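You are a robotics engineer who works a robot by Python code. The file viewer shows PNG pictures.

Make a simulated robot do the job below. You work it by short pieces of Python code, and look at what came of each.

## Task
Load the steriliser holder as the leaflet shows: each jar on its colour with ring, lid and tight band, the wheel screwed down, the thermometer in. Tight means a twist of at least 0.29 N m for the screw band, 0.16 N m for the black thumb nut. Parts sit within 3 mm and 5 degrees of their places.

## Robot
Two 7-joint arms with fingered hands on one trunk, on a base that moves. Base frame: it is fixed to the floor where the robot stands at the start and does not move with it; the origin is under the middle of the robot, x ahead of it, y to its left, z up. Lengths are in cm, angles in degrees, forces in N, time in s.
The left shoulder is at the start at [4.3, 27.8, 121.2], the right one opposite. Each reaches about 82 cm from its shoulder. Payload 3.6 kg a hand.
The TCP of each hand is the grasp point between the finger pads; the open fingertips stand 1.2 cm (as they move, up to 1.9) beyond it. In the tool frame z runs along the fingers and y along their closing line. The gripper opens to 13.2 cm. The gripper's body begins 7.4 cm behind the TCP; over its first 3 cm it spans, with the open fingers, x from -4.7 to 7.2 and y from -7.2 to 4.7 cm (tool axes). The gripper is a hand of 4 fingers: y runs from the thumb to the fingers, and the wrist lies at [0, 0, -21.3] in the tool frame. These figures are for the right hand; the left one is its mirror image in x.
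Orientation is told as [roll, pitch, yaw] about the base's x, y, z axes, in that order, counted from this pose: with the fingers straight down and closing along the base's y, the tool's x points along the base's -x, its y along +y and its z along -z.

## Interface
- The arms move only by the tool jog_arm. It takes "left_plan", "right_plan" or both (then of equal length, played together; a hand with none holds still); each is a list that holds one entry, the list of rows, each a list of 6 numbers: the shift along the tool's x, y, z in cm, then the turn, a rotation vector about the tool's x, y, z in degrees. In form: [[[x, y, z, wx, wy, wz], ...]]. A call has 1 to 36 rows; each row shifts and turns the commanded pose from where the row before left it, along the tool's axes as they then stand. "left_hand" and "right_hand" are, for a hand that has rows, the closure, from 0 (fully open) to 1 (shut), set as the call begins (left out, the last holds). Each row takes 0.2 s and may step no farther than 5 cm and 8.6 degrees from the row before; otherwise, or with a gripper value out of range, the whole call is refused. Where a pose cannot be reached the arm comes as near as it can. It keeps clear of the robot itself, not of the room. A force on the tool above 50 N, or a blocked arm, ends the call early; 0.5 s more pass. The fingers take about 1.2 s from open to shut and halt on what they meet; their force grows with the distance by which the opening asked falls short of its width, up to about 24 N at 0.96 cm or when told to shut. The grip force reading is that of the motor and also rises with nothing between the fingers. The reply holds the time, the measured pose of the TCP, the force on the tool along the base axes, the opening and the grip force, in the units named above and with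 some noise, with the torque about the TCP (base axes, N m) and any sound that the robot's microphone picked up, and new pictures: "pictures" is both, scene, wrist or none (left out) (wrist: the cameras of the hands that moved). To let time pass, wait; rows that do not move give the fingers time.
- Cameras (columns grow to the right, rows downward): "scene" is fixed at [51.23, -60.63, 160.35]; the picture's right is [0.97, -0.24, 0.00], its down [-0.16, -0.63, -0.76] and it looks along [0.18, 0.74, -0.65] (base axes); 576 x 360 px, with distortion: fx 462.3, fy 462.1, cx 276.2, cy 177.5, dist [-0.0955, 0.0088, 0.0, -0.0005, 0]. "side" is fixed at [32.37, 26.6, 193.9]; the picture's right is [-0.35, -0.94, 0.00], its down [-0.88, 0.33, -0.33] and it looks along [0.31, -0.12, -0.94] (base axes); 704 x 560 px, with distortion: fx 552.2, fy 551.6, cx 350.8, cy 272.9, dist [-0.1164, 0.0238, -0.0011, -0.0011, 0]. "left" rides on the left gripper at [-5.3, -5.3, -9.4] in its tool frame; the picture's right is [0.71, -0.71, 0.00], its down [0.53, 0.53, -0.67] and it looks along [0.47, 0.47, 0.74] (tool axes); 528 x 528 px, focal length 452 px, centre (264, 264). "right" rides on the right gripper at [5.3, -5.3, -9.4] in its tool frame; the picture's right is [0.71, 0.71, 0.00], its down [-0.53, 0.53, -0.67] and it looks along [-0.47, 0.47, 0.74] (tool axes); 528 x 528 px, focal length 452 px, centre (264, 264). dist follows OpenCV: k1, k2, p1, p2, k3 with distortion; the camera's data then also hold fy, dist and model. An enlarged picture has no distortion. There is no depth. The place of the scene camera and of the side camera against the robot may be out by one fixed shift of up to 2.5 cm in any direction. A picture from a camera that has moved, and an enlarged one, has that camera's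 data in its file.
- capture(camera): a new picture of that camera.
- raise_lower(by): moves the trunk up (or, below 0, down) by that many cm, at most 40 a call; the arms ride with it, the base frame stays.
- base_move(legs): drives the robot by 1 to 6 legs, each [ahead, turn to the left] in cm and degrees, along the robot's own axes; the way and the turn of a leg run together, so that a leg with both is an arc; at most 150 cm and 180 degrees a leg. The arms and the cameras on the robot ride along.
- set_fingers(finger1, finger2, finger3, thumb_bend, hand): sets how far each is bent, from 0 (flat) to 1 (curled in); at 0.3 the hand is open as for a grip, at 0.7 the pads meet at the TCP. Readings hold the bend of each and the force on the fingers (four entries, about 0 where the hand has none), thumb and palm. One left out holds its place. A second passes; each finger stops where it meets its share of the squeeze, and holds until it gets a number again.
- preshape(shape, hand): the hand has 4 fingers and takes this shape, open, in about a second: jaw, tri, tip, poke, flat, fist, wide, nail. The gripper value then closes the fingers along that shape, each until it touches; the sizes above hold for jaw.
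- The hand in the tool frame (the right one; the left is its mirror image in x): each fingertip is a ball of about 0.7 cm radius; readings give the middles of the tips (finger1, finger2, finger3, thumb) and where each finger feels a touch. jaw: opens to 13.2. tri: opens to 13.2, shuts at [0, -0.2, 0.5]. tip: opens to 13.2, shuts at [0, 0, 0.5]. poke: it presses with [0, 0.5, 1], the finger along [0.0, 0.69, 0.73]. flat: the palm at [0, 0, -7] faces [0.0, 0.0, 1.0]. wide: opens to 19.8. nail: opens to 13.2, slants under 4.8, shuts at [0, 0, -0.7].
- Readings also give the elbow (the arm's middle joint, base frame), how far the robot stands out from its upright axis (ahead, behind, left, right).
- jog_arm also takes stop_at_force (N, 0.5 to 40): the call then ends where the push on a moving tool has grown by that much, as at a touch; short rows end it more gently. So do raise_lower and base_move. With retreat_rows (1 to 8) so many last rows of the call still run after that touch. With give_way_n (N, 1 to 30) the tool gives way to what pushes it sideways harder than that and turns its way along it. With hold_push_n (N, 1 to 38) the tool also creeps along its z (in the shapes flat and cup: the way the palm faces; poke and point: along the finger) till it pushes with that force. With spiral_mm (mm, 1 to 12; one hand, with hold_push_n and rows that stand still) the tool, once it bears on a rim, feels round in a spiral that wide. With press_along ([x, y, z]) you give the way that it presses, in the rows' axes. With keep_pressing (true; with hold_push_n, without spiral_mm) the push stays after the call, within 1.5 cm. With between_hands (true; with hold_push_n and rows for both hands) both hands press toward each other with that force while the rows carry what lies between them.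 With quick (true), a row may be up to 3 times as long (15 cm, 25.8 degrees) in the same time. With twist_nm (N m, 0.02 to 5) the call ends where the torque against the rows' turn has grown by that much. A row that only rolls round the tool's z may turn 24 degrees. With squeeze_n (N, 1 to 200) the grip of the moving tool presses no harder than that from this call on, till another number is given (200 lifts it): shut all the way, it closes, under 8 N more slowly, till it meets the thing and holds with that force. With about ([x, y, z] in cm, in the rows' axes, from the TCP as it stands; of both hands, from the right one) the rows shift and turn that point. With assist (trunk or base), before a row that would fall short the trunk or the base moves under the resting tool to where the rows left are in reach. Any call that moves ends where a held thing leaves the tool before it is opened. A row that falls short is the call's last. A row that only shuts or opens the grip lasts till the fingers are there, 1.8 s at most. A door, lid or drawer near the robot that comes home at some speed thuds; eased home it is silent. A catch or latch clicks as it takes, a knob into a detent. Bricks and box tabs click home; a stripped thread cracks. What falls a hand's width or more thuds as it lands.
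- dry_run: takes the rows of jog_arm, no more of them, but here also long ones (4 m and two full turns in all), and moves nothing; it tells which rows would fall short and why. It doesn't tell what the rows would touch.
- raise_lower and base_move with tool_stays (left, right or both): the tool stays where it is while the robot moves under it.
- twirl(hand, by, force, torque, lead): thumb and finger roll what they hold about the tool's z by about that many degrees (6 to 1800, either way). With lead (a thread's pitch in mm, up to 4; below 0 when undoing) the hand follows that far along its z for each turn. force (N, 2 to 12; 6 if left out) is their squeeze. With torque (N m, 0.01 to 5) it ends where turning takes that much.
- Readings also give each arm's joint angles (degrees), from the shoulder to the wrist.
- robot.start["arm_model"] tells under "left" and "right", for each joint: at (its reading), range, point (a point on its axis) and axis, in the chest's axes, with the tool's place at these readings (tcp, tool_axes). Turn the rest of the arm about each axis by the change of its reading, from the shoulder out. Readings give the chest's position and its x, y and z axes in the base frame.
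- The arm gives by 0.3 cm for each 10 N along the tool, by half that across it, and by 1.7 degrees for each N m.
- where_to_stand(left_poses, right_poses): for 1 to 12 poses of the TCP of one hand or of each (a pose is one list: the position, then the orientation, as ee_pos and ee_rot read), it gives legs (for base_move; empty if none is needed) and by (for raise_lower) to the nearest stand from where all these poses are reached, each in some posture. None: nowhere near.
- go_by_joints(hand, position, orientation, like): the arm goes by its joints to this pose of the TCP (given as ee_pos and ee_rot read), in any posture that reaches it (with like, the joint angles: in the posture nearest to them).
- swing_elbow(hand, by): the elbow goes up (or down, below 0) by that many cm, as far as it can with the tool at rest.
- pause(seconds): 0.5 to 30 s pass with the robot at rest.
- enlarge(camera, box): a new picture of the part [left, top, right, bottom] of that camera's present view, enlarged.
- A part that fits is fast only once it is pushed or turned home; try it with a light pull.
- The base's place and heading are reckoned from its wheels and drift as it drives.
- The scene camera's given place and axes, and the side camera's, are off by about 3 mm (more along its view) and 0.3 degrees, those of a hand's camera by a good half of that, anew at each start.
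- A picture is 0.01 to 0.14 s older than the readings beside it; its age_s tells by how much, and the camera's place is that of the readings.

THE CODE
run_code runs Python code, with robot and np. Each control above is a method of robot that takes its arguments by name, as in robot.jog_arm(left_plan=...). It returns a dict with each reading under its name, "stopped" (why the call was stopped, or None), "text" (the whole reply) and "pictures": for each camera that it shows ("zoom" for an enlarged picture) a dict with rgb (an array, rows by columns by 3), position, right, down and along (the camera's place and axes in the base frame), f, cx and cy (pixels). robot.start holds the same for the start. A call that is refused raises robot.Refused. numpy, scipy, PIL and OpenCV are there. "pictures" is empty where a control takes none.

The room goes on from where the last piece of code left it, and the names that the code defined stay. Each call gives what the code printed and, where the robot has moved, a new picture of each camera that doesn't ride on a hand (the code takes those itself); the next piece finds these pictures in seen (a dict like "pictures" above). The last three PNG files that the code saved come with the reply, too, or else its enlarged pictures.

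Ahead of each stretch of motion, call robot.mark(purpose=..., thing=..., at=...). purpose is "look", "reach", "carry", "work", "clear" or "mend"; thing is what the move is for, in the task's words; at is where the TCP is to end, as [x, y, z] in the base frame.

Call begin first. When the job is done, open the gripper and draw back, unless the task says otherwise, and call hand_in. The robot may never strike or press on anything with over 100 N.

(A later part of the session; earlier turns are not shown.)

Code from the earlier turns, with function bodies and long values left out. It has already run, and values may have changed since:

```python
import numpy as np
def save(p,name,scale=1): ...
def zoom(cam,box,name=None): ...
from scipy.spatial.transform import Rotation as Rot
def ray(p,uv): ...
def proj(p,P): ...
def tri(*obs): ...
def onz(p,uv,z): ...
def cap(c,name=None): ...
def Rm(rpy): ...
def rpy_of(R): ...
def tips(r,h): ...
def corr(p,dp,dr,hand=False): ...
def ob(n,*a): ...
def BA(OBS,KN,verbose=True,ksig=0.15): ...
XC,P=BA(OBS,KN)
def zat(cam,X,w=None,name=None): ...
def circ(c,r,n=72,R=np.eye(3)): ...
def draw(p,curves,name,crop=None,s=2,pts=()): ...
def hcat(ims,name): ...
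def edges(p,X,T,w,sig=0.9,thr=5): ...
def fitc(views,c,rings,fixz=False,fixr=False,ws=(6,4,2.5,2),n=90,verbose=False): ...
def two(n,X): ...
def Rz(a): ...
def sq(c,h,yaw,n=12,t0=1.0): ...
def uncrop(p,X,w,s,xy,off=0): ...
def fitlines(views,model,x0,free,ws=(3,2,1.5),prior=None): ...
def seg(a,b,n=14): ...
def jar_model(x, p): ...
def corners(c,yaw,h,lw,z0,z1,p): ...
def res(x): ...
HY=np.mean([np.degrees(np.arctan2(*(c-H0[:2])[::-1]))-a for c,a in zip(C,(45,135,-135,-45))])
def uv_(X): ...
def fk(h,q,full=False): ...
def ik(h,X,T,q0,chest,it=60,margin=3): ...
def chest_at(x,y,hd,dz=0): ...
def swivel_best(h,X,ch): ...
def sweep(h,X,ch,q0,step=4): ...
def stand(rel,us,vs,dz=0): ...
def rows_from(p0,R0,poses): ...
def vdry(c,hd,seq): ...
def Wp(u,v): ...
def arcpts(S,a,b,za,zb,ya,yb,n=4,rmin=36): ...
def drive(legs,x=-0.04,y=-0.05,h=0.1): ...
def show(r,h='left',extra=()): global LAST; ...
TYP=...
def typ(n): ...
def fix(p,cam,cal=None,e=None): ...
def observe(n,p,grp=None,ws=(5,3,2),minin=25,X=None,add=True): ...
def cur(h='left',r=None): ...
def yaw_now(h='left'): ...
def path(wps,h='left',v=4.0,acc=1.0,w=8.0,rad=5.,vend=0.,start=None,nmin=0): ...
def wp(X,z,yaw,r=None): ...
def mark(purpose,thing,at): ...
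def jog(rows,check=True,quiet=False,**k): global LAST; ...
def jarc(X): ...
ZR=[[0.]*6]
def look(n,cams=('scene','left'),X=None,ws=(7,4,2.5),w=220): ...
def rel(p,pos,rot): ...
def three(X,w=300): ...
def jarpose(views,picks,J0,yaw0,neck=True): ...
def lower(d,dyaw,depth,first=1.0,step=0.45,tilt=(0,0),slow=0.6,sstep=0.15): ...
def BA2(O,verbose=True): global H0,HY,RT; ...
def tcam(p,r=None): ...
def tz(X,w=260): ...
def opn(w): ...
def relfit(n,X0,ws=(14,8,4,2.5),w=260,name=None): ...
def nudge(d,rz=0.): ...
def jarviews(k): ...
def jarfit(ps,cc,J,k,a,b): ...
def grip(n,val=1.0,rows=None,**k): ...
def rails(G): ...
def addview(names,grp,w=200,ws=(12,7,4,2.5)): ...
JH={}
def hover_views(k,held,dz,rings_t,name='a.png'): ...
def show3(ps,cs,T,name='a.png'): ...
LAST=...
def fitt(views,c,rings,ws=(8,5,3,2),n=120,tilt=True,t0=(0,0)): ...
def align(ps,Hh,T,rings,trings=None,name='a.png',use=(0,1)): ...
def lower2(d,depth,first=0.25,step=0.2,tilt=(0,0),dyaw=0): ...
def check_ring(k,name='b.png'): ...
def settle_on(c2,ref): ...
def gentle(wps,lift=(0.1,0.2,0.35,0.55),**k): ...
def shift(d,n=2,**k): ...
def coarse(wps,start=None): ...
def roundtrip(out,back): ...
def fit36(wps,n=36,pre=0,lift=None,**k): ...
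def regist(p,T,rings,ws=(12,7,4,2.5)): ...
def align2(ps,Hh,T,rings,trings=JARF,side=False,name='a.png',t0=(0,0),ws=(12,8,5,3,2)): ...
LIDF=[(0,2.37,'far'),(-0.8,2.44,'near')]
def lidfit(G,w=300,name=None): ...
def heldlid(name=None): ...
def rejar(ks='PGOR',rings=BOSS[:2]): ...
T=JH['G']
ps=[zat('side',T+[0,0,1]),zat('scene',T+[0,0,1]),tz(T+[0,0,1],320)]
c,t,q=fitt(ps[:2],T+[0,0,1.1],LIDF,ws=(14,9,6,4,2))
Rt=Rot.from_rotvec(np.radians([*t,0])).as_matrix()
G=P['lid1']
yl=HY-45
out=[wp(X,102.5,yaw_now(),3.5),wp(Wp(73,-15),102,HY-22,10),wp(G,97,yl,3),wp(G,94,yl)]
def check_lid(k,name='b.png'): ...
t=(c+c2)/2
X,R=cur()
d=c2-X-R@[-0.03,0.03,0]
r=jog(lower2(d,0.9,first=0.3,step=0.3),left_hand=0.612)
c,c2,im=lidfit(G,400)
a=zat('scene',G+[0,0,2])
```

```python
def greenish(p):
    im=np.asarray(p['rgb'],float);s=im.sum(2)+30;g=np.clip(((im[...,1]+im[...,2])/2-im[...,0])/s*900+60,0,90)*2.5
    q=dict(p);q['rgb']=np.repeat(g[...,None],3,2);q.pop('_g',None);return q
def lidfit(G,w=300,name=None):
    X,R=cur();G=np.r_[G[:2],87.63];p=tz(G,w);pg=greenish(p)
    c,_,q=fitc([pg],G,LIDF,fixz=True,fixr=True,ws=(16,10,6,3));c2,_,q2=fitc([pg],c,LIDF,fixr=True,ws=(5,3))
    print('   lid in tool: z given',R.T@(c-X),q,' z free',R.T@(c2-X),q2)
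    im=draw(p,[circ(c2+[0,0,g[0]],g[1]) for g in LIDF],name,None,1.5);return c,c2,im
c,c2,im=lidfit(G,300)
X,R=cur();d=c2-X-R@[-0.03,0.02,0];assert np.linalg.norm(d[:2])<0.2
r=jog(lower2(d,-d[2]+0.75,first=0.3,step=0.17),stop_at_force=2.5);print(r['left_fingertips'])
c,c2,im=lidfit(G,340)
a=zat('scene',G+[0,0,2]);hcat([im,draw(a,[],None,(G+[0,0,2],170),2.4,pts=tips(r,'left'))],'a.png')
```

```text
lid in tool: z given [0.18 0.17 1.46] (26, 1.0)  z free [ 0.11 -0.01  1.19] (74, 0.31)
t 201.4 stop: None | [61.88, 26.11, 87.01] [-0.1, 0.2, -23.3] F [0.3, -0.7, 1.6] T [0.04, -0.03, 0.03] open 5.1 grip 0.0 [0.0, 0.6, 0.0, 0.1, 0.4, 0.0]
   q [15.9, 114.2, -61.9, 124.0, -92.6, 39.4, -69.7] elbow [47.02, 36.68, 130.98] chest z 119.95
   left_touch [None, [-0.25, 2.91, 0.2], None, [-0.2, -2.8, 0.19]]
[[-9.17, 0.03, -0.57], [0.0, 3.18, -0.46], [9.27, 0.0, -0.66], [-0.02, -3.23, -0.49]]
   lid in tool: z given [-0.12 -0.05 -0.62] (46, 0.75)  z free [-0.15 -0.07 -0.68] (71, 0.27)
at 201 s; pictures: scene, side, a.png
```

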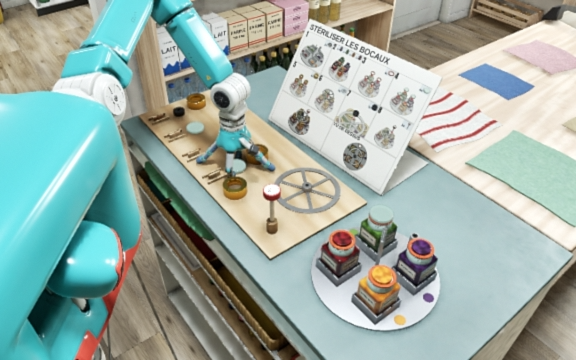

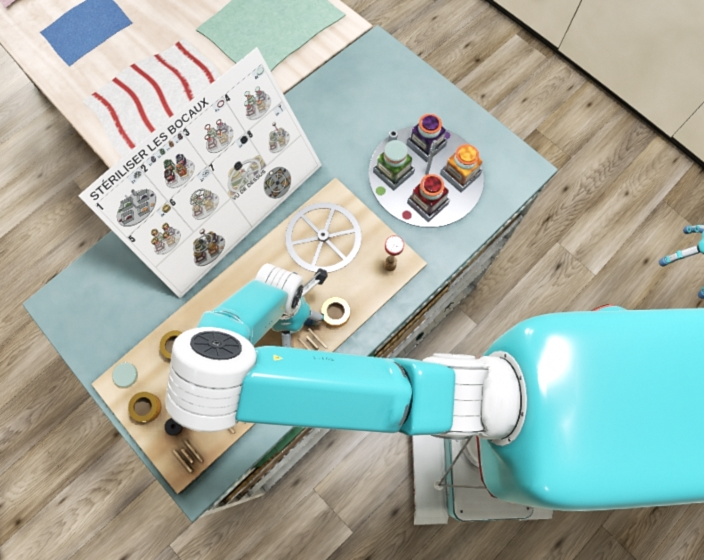

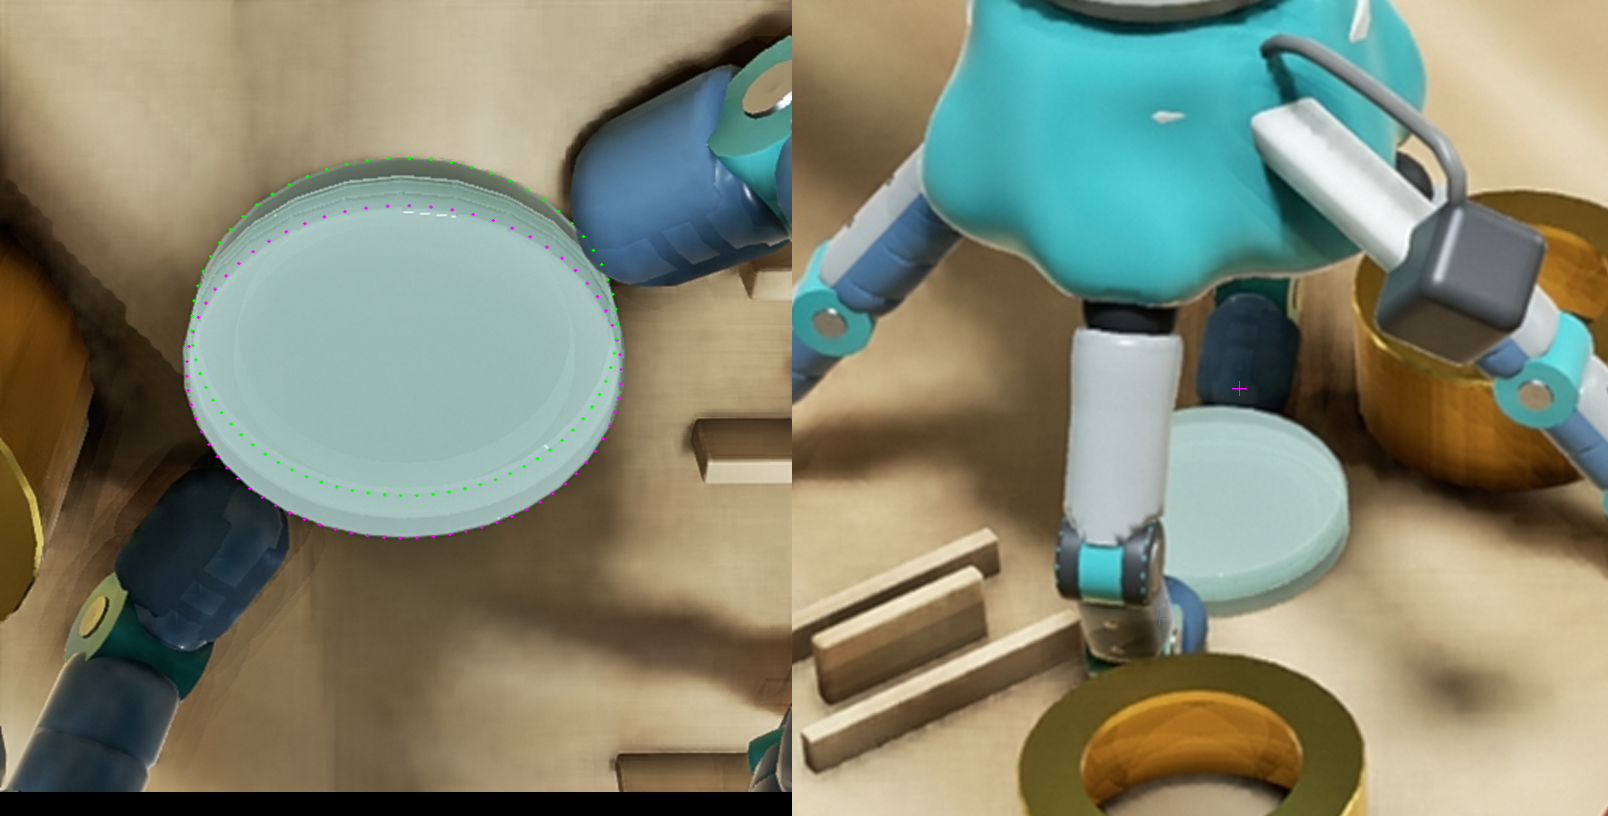

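```python
nudge([-0.11,0,0])
r=grip(5,hold_push_n=3)
def heldlid(z0=-0.65,name=None,tilt=True):
    X,R=cur();p=tz(X+R@[0,0,z0],320);c,t,q=fitt([greenish(p)],X+R@[0,0,z0],LIDF,ws=(16,10,6,3),tilt=tilt,n=200);print('   held lid in tool',(R.T@(c-X)).round(3).tolist(),t,q,LAST['clock'])
    im=draw(p,[circ(c+[0,0,g[0]],g[1]) for g in LIDF],name,None,1.5)
    return R.T@(c-X),im
h,im0=heldlid()
r=jog([[0,0,-0.12,0,0,0],[0,0,-0.25,0,0,0],[0,0,-0.35,0,0,0],[0,0,-0.28,0,0,0]],check=False);print(r['left_fingertips'])
h,im=heldlid();hcat([im0,im],'a.png');draw(zat('scene',G),[],'b.png',(G,130),3)
```

```text
t 201.7 stop: None | [61.88, 26.11, 87.01] [-0.1, 0.3, -23.3] F [-0.2, -0.2, 2.3] T [0.03, -0.01, -0.02] open 5.11 grip 0.2 [0.0, 1.2, 0.0, 0.0, 0.8, 0.0]
   q [15.9, 114.1, -61.9, 124.0, -92.6, 39.5, -69.7] elbow [47.02, 36.68, 130.98] chest z 119.96
   left_touch [None, [-0.04, 2.93, 0.21], None, [-0.16, -2.91, 0.22]]
t 203.1 stop: None | [62.18, 26.19, 87.12] [-0.2, -0.1, -23.3] F [1.7, -0.2, 4.6] T [-0.01, -0.11, 0.06] open 4.51 grip 5.2 [3.0, 3.5, 1.8, 0.0, 3.6, 0.1]
   q [15.9, 113.9, -61.9, 123.8, -92.9, 39.3, -69.5] elbow [46.79, 36.98, 130.79] chest z 119.96
   left_mean force [-0.09, 0.01, 3.34]
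   left_touch [[-8.96, -0.03, 0.14], [0.02, 2.17, -0.74], [9.13, 0.0, 0.09], [0.02, -2.45, -0.71]]
   right_mean force [0.26, -0.09, 0.21]
   tips [[-8.99, -0.02, -0.34], [-0.03, 2.71, -0.69], [9.18, -0.12, -0.41], [0.01, -2.96, -0.73]] centre [ 0.09 -0.12]
   held lid in tool [-0.115, -0.179, -0.886] [ 0.28 -0.09] (139, 0.27) 203.1
t 204.2 stop: None | [61.93, 26.09, 87.92] [0.0, 0.3, -23.3] F [-0.5, 1.0, -1.5] T [-0.01, 0.0, -0.03] open 4.51 grip 4.6 [0.1, 3.5, 0.0, 0.0, 3.5, 0.1]
   q [16.3, 115.4, -61.5, 124.6, -91.0, 39.8, -70.6] elbow [46.71, 36.57, 131.42] chest z 119.95
   left_touch [None, [0.01, 2.27, -0.72], None, [-0.03, -2.52, -0.64]]
[[-8.46, 0.03, -0.08], [-0.03, 2.71, -0.69], [8.6, 0.0, -0.08], [0.01, -2.96, -0.73]]
   held lid in tool [-0.113, -0.173, -0.869] [0.73 0.5 ] (144, 0.25) 204.2
at 204 s; pictures: scene, side, a.png, b.png
```

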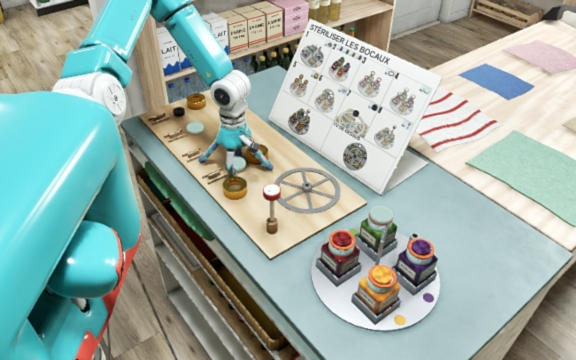

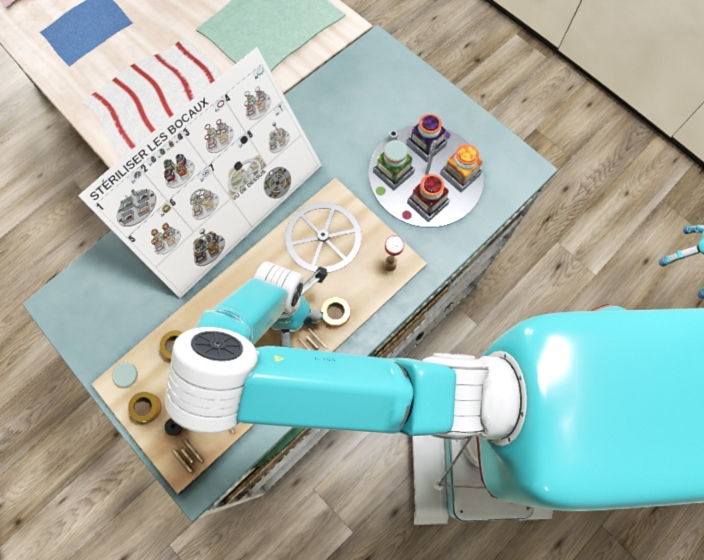

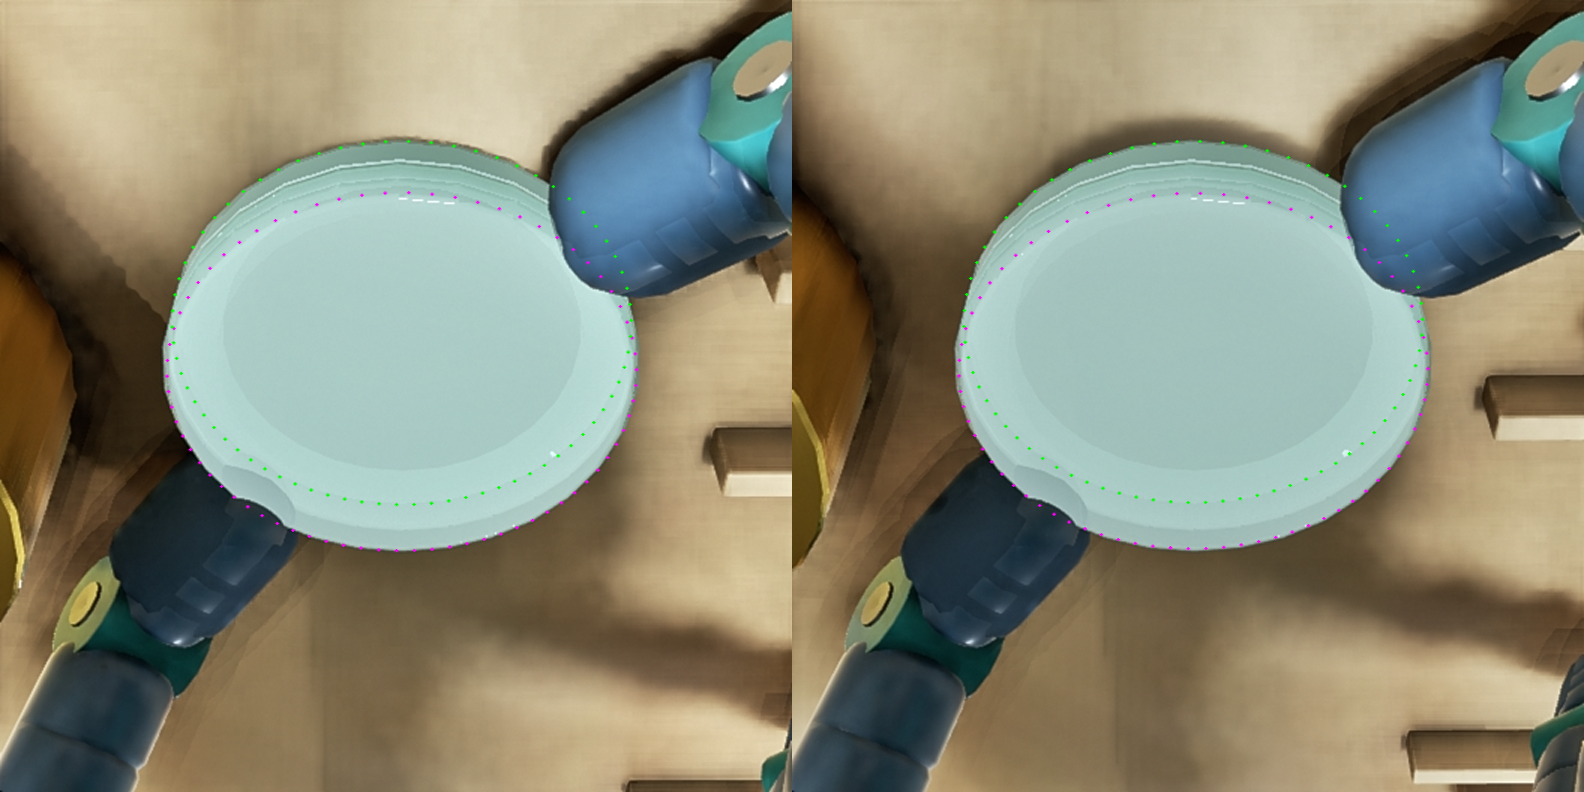

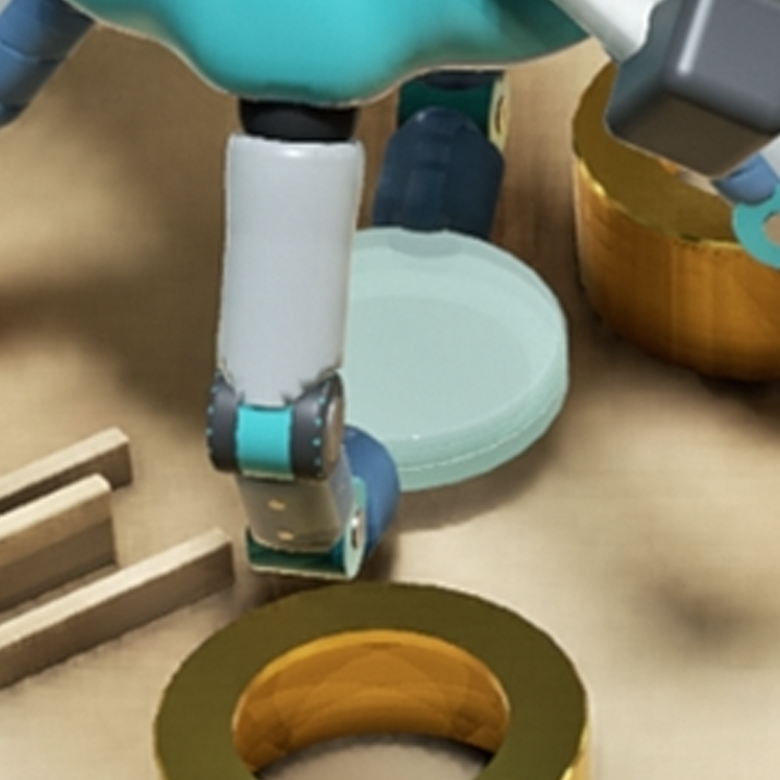

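```python
def over(k,h,yaw,zb=96.5):
    return JH[k]-Rm([0,0,yaw])@[h[0],h[1],0]
X,R=cur();yo=HY-30;Tt=over('O',h,yo)
mark('carry','second lid',JH['O']+[0,0,.25])
r=jog(fit36([wp(X,92.5,yaw_now(),3),wp(Wp(70,-12),102,HY-38,8),wp(Tt,102.5,yo,4),wp(Tt,96.45,yo)],lift=(),v=3.4,acc=0.6))
assert r['stopped'] is None
h,im=heldlid(-0.87)
def lid_align(k,h,side=True):
    X,R=cur();T=JH[k];Hh=X+R@h
    ps=[zat('side',T+[0,0,1]),zat('scene',T+[0,0,1]),tz(T+[0,0,1.5],340)]
    hc=regist(ps[2],T,[(-1.88,2.39,'near'),(0.03,2.42,'near')]);Hh=Hh+hc['position']-ps[2]['position'];print('   by hand camera',T-Hh)
    c,t,q=fitt(([ps[0]] if side else [])+[ps[1],hc],Hh,LIDF,ws=(5,3,2));print('   all cameras',T-c,t,q)
    Rt=Rot.from_rotvec(np.radians([*t,0])).as_matrix()
    cs=[circ(c+Rt@[0,0,g[0]],g[1],R=Rt) for g in LIDF]+[circ(T-[0,0,1.88],2.39,40),circ(T+[0,0,.03],2.42,40)]
    hcat([draw(ps[0],cs,None,(T+[0,0,1.3],120),2.75),draw(ps[1],cs,None,(T+[0,0,1.3],140),2.36),draw(hc,cs,None,None,1.25)],'a.png')
    return T-c,T-Hh,t
d,dh,t=lid_align('O',h)
```

```text
rows 25 v 3.4 acc 0.6
t 210.0 stop: None | [79.91, -19.28, 96.43] [0.2, -0.2, -8.0] F [0.5, -0.2, 0.4] T [0.04, 0.03, -0.02] open 4.47 grip 4.8 [0.0, 3.6, 0.0, 0.0, 3.6, 0.0]
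   q [73.8, 35.6, -60.7, 74.0, -102.0, 94.2, -27.3] elbow [67.48, 6.87, 116.27] chest z 119.98
   left_touch [None, [0.03, 2.29, -0.69], None, [-0.04, -2.38, -0.73]]
   held lid in tool [-0.122, -0.126, -0.859] [0.11 0.47] (82, 0.41) 210.0
   registered by [-0.06 -0.08  0.  ] (33, 0.78)
   by hand camera [-0.19 -0.03 -2.44]
   all cameras [-0.15 -0.12 -2.29] [0.55 1.58] (154, 0.39)
at 210 s; pictures: scene, side, a.png
```

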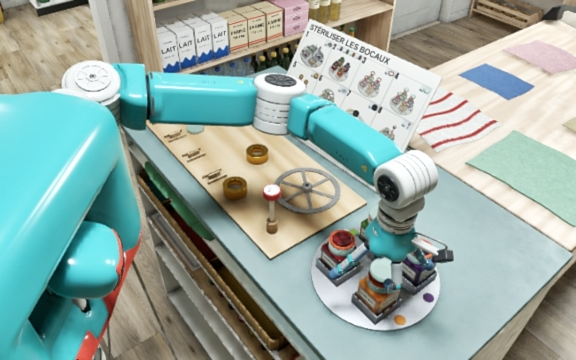

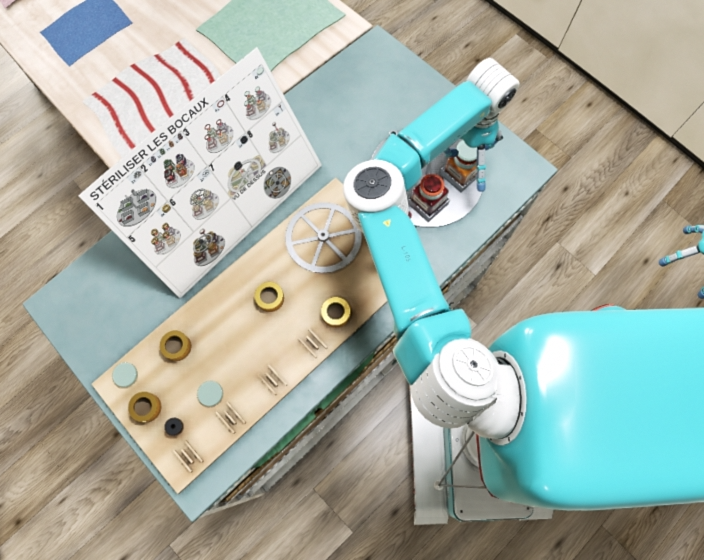

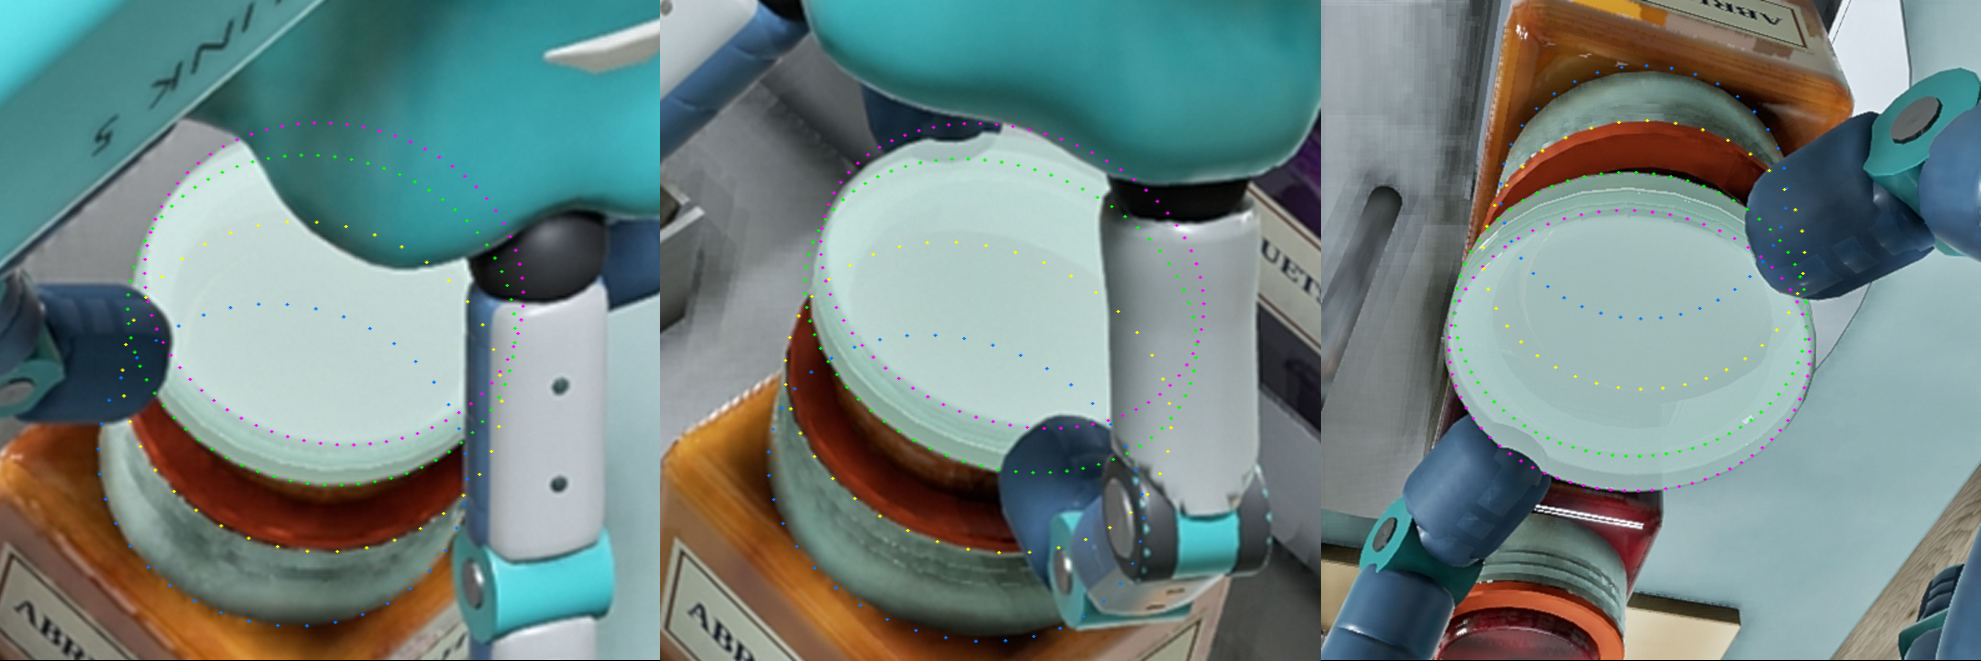

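```python
r=jog(lower2([-0.16,-0.10],-d[2]-1.08+0.12,first=0.2,step=0.18),stop_at_force=3)
h,im=heldlid(-0.87)
d,dh,t=lid_align('O',h)
```

```text
t 212.2 stop: None | [79.63, -19.4, 95.23] [0.1, -0.3, -8.0] F [0.8, 0.1, 2.7] T [-0.01, 0.0, 0.02] open 4.15 grip 5.3 [0.0, 4.3, 0.1, 0.0, 4.1, 0.0]
   q [72.8, 35.2, -61.2, 74.2, -102.7, 93.1, -27.0] elbow [67.54, 6.92, 115.78] chest z 119.98
   left_touch [None, [0.0, 2.26, -0.67], None, [-0.01, -2.45, -0.75]]
   held lid in tool [-0.151, -0.142, -0.951] [-0.22 -0.36] (91, 0.28) 212.2
   registered by [ 0.01 -0.1   0.  ] (32, 0.69)
   by hand camera [-0.01  0.13 -1.34]
   all cameras [ 0.03  0.06 -1.18] [ 0.82 -0.06] (172, 0.31)
at 212 s; pictures: scene, side, a.png
```

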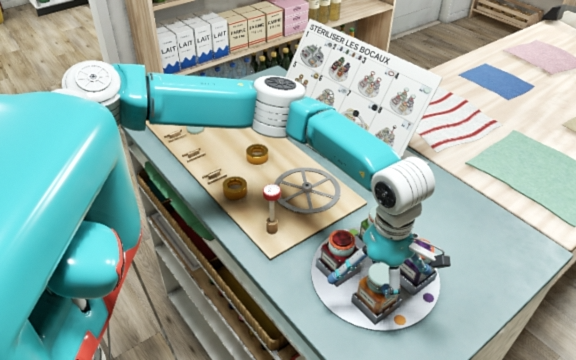

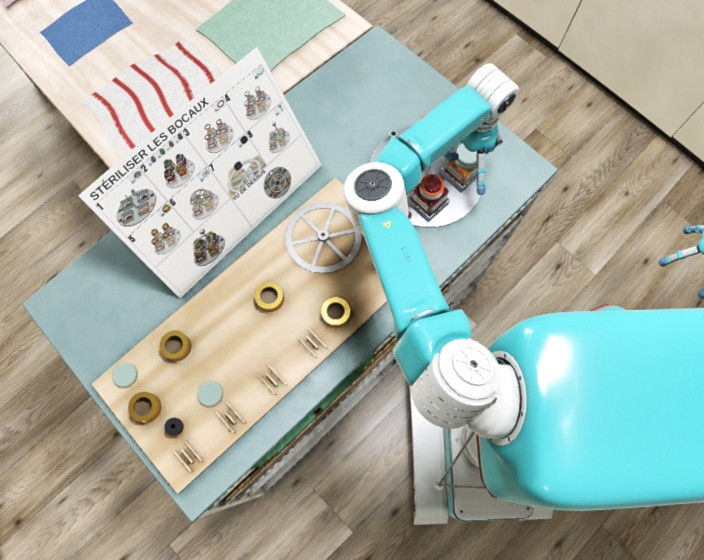

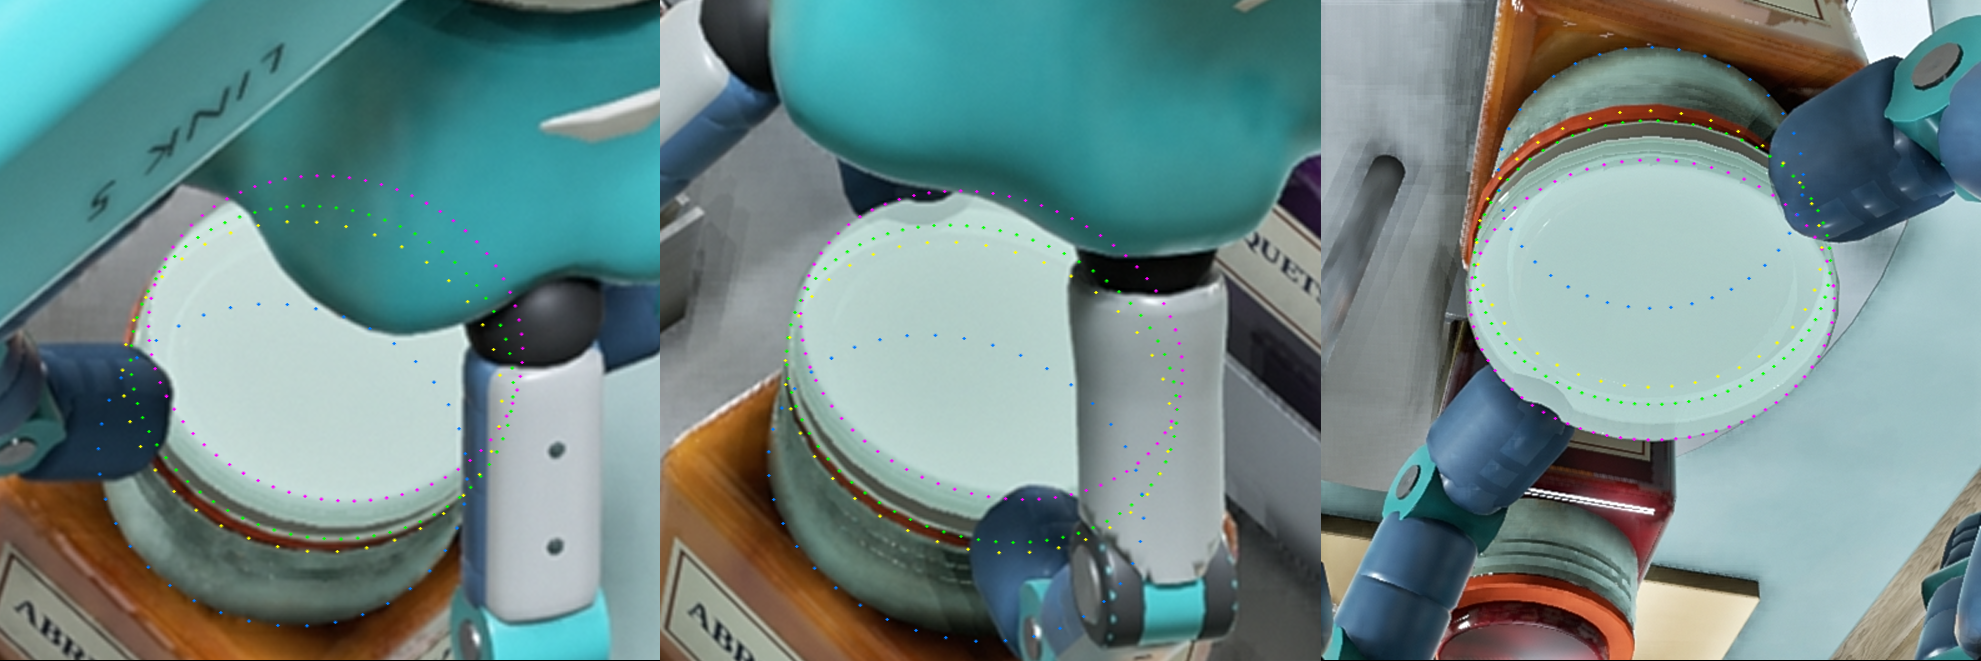

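```python
X,R=cur();G=P['lid3'];yl=HY+135
r=jog(ZR+path([wp(X,X[2]+2.5,yaw_now())],v=1.5,acc=0.8,vend=0),left_hand=0.575,quiet=True) if False else None
out=[wp(X,103,yaw_now(),3.5),wp(Wp(75,-18),103,HY+35,14),wp(Wp(71,12),98,yl-15,8),wp(G,95,yl,3),wp(G,G[2]+2.0,yl)]
back=[wp(G,93,yl,2.5),wp(Wp(73,8),99,yl-15,10),wp(Wp(77,-20),103,HY+85,12),wp(JH['P'],103,HY+60,4),wp(JH['P'],96.8,HY+60)]
assert roundtrip(out,back)
mark('reach','third lid',G+[0,0,-.4])
rows=fit36(out,pre=2,lift=(),v=4,acc=1.0)
r=jog(rows,left_hand=0.575);print(r['left_fingertips'])
check_lid('O')
c,c2,im=lidfit(G,300,'a.png')
```

```text
9 7 every row is in reach
rows 30 v 4 acc 1.0
t 220.6 stop: None | [54.03, 45.59, 89.43] [0.2, -0.1, 157.0] F [0.3, 0.0, 0.7] T [0.0, -0.04, 0.02] open 5.59 grip 0.0 [0.1, 0.0, 0.0, 0.1, 0.1, 0.1]
   q [30.9, 126.3, -102.7, 103.6, -41.7, 28.4, 37.2] elbow [41.85, 36.45, 135.34] chest z 119.95
[[-9.64, -0.03, -0.97], [-0.07, 3.52, -0.3], [9.65, -0.04, -0.92], [-0.01, -3.55, -0.25]]
lid on O [0.01 0.01 0.96] tilt [-2.39  4.57] (146, 0.47)
   lid in tool: z given [0.14 0.02 1.8 ] (36, 1.21)  z free [ 0.11 -0.01  1.71] (75, 0.27)
at 221 s; pictures: scene, side, b.png, a.png
```

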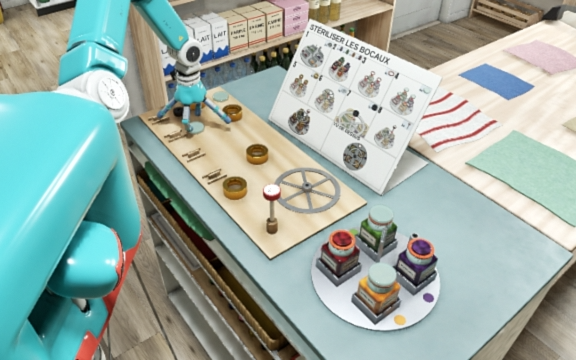

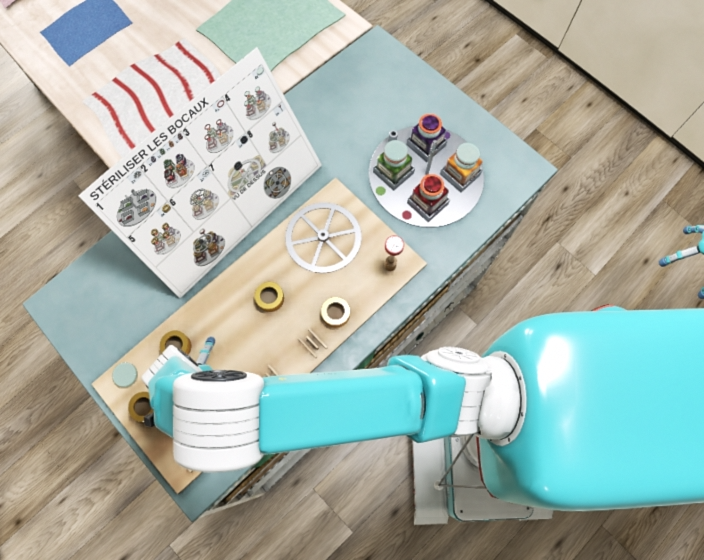

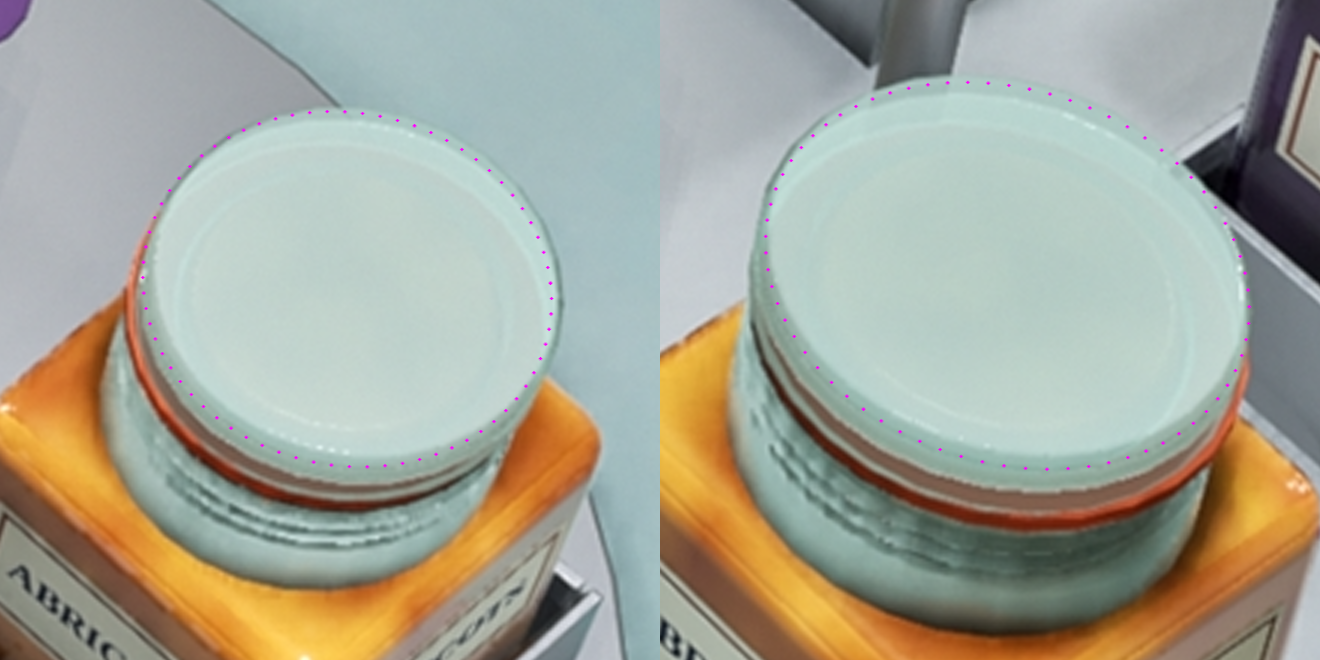

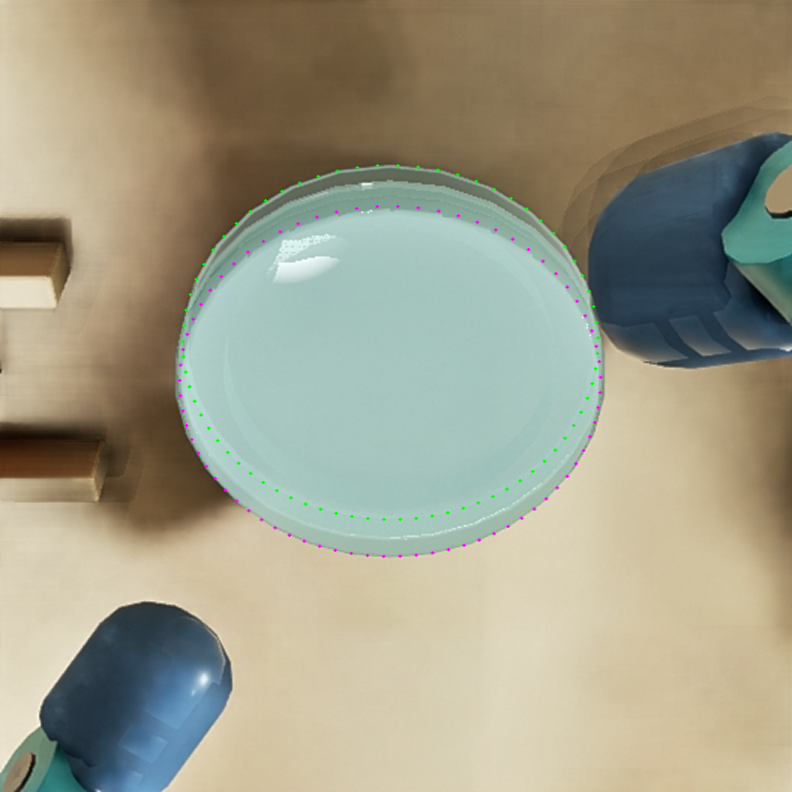

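```python
print(back)
print(TYP)
c,c2,im=lidfit(G,300)
print(c,c2)
```

```text
[(np.float64(54.18966472821608), np.float64(45.58164680800154), 93, np.float64(156.86134078721997), 2.5), (np.float64(64.77150948565223), np.float64(34.60710272400832), 99, np.float64(141.86134078721997), 10), (np.float64(78.90998675249176), np.float64(10.110093507063867), 103, np.float64(106.86134078721997), 12), (np.float64(89.4506055254571), np.float64(-15.590083172783194), 103, np.float64(81.86134078721997), 4), (np.float64(89.4506055254571), np.float64(-15.590083172783194), 96.8, np.float64(81.86134078721997))]
{'band': [(0, 1.77), (0, 2.8)], 'ring': [(0, 1.89, 'near'), (0, 2.43, 'far')], 'lid': [(0, 2.45, 'far'), (-0.6, 2.45, 'near')], 'nut': [(0, 1.64, 'far'), (0, 0.45)], 'j': [(0, 2.39), (0, 1.82, 'near'), (0.75, 1.71, 'far')], 'spot': [(0, 1.09)], 'SPOT': [(0, 1.78)], 'tube': [(0, 0.56), (0, 0.9)], 'hub': [(0, 0.46), (0, 1.14, 'far')], 'rim': [(0, 6.67, 'near'), (0, 7.93, 'far')], 'thermo': [(0, 1.55), (0, 1.75, 'far')]}
   lid in tool: z given [0.14 0.02 1.8 ] (36, 1.22)  z free [ 0.11 -0.01  1.71] (76, 0.25)
[54.15 45.51 87.63] [54.13 45.55 87.72]
at 221 s; pictures: 614_zoom.png
```

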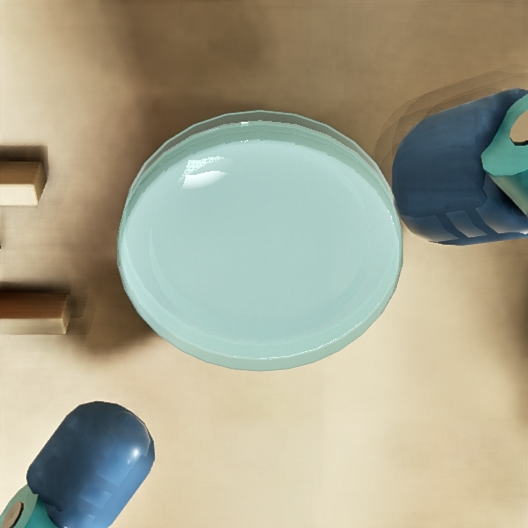

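```python
X,R=cur();d=c2-X-R@[-0.03,0.02,0];print(d)
mark('reach','third lid',X+[d[0],d[1],d[2]-0.7])
rows=lower2(d,-d[2]+0.75,first=0.4,step=0.17)
r=jog(rows,left_hand=0.612,stop_at_force=2.5)
c,c2,im=lidfit(G,300,'a.png')
```

```text
[ 0.13 -0.03 -1.71]
t 224.4 stop: stopped in row 15 (left hand): the force on the tool changed by as much as was asked; the commanded pose now lies on the row's line, as far along as the tool got | [54.42, 45.6, 87.12] [0.1, -0.1, 157.1] F [0.5, 1.8, 3.2] T [0.08, -0.04, 0.02] open 5.06 grip 0.0 [0.0, 0.0, 0.0, 0.0, 2.5, 0.0]
   q [30.2, 122.4, -103.8, 101.9, -41.0, 25.5, 37.1] elbow [42.63, 36.71, 133.52] chest z 119.96
   left_touch [None, None, None, [-0.03, -2.87, 0.28]]
   lid in tool: z given [-0.1   0.11 -0.51] (29, 0.75)  z free [-0.16  0.07 -0.66] (67, 0.35)
at 224 s; pictures: scene, side, a.png
```

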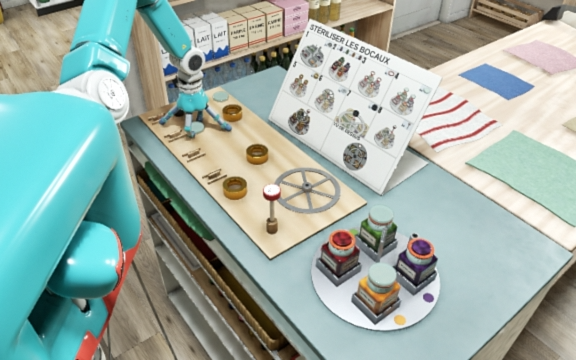

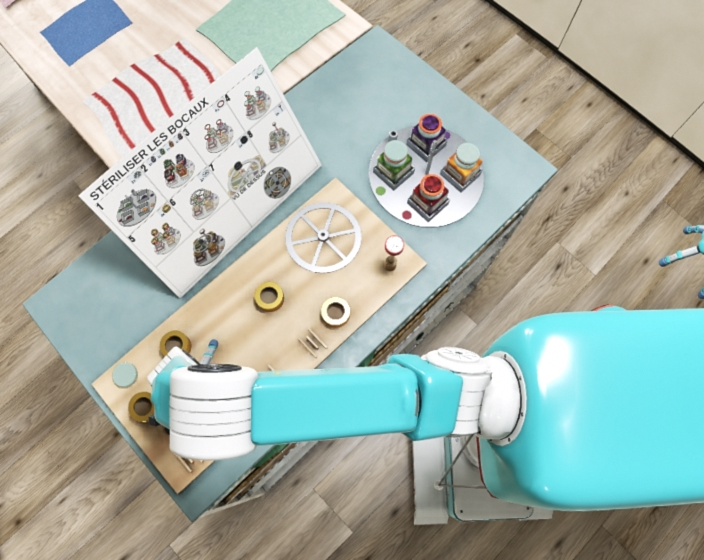

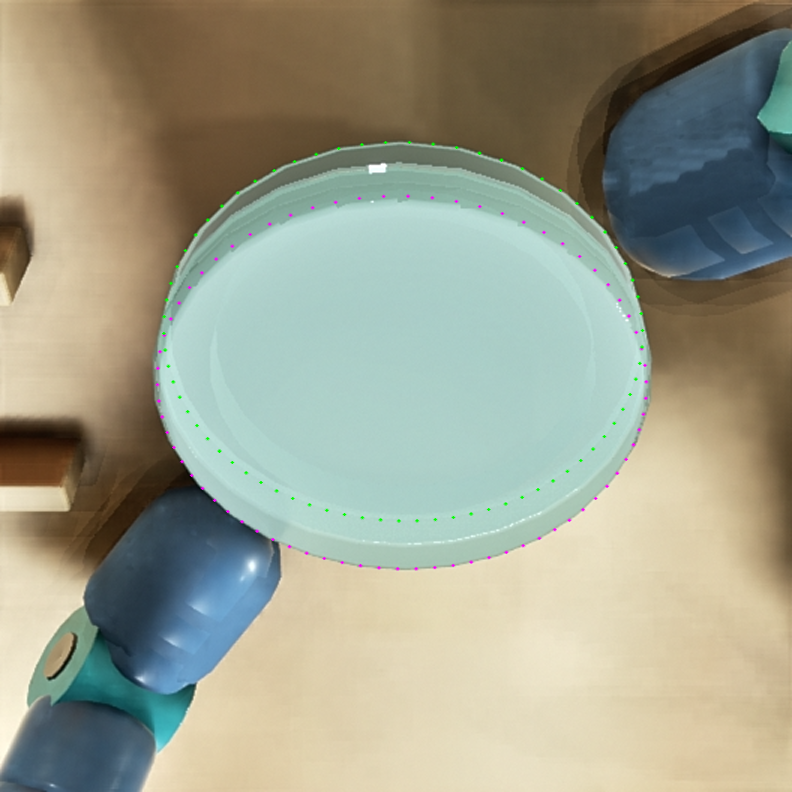

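```python
r=grip(5,rows=[[-0.1,0.03,0,0,0,0]]+ZR*2,hold_push_n=3)
h,im=heldlid(-0.87,'a.png')
```

```text
t 225.5 stop: None | [54.28, 45.45, 86.93] [0.2, -0.1, 157.0] F [-0.2, 0.5, 1.6] T [-0.01, -0.02, 0.02] open 4.52 grip 4.5 [0.5, 3.5, 1.0, 0.0, 3.5, 0.0]
   q [30.2, 122.4, -104.2, 102.1, -40.6, 25.2, 36.7] elbow [42.63, 36.71, 133.52] chest z 119.95
   left_mean force [0.43, -0.29, 0.3]
   left_touch [[-9.12, -0.03, 0.15], [-0.01, 2.18, -0.69], [9.21, -0.05, 0.07], [0.02, -2.52, -0.62]]
   right_mean force [-0.06, 0.09, 0.22]
   tips [[-9.09, 0.08, -0.48], [0.07, 2.66, -0.74], [9.02, -0.04, -0.54], [0.02, -2.92, -0.61]] centre [-0.04 -0.13]
   held lid in tool [-0.139, -0.157, -0.818] [-0.94  1.31] (140, 0.26) 225.5
at 225 s; pictures: scene, side, a.png
```

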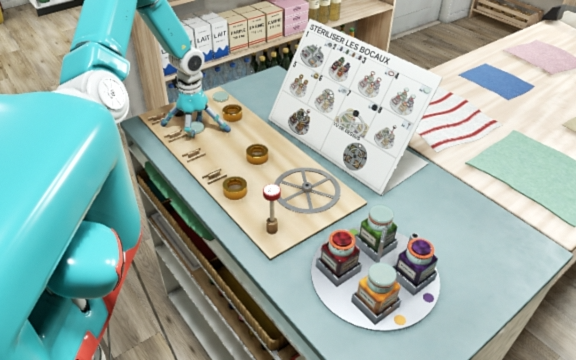

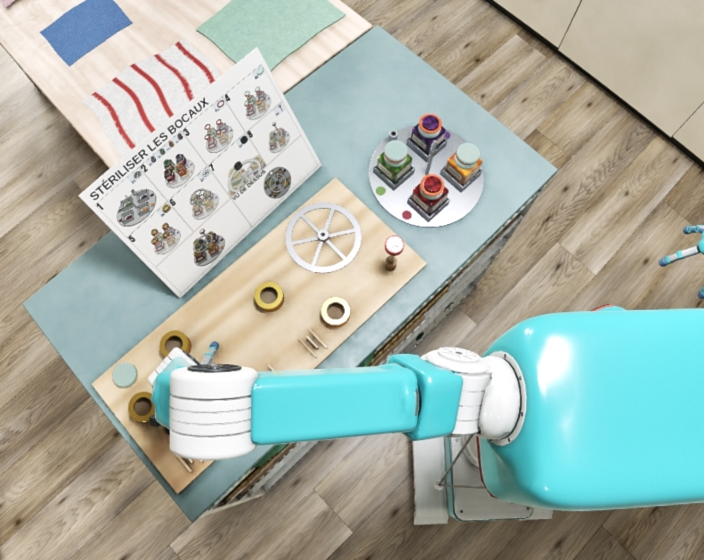

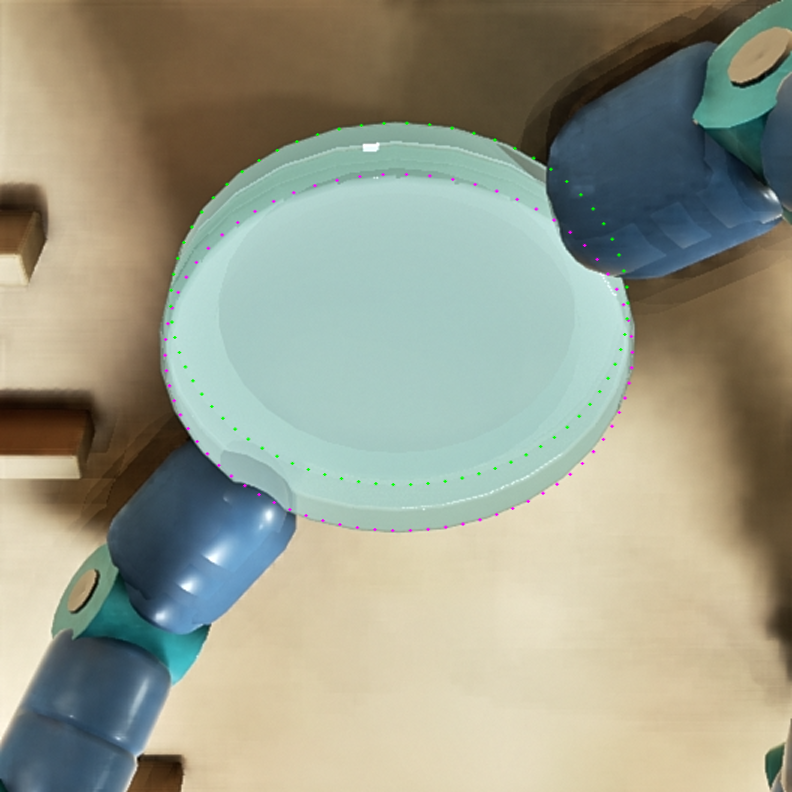

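```python
yl=HY+60
T=over('P',h,yl)
mark('carry','third lid',[T[0],T[1],95.3])
r=jog([[0,0,-z,0,0,0] for z in (0.1,0.2,0.35,0.55,0.8)],check=False)
h1,im=heldlid(h[2])
assert abs(h1[2]-h[2])<0.12 and r['left_opening']>4.3
T=over('P',h1,yl);X,R=cur()
wps=[wp(X,93,HY+135,2.5),back[1],back[2],wp(T,103,yl,4),wp(T,96.7,yl)]
rows=fit36(wps,lift=())
r=jog(rows)
h,im=heldlid(h1[2],'b.png')
d,dh,t=lid_align('P',h,side=False)
```

```text
t 226.9 stop: None | [54.18, 45.45, 88.98] [0.2, -0.1, 157.0] F [-0.2, -0.4, -0.3] T [0.01, -0.01, 0.01] open 4.51 grip 5.0 [0.0, 3.5, 0.1, 0.0, 3.5, 0.1]
   q [29.9, 125.5, -102.2, 103.4, -41.4, 27.7, 37.3] elbow [41.87, 36.4, 134.82] chest z 119.95
   left_touch [None, [-0.04, 2.22, -0.69], None, [-0.02, -2.35, -0.7]]
   held lid in tool [-0.133, -0.13, -0.795] [-0.45 -0.45] (142, 0.25) 226.9
rows 31 v 3.4 acc 0.6
t 233.4 stop: None | [89.24, -15.73, 96.41] [0.2, -0.3, 81.8] F [-0.5, -0.1, 0.0] T [-0.01, -0.03, 0.0] open 4.47 grip 5.1 [0.0, 3.3, 0.0, 0.0, 3.4, 0.0]
   q [78.4, 29.6, -58.2, 42.4, -104.4, 92.5, 38.2] elbow [66.98, 2.86, 117.49] chest z 119.7
   left_touch [None, [0.0, 2.27, -0.59], None, [0.0, -2.4, -0.75]]
   held lid in tool [-0.134, -0.141, -0.749] [-1.88 -0.35] (82, 0.44) 233.4
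   registered by [-0.07 -0.12  0.  ] (38, 0.83)
   by hand camera [ 0.12  0.16 -2.32]
   all cameras [ 0.16  0.17 -2.26] [-1.28  0.04] (169, 0.26)
at 233 s; pictures: scene, side, b.png, a.png
```

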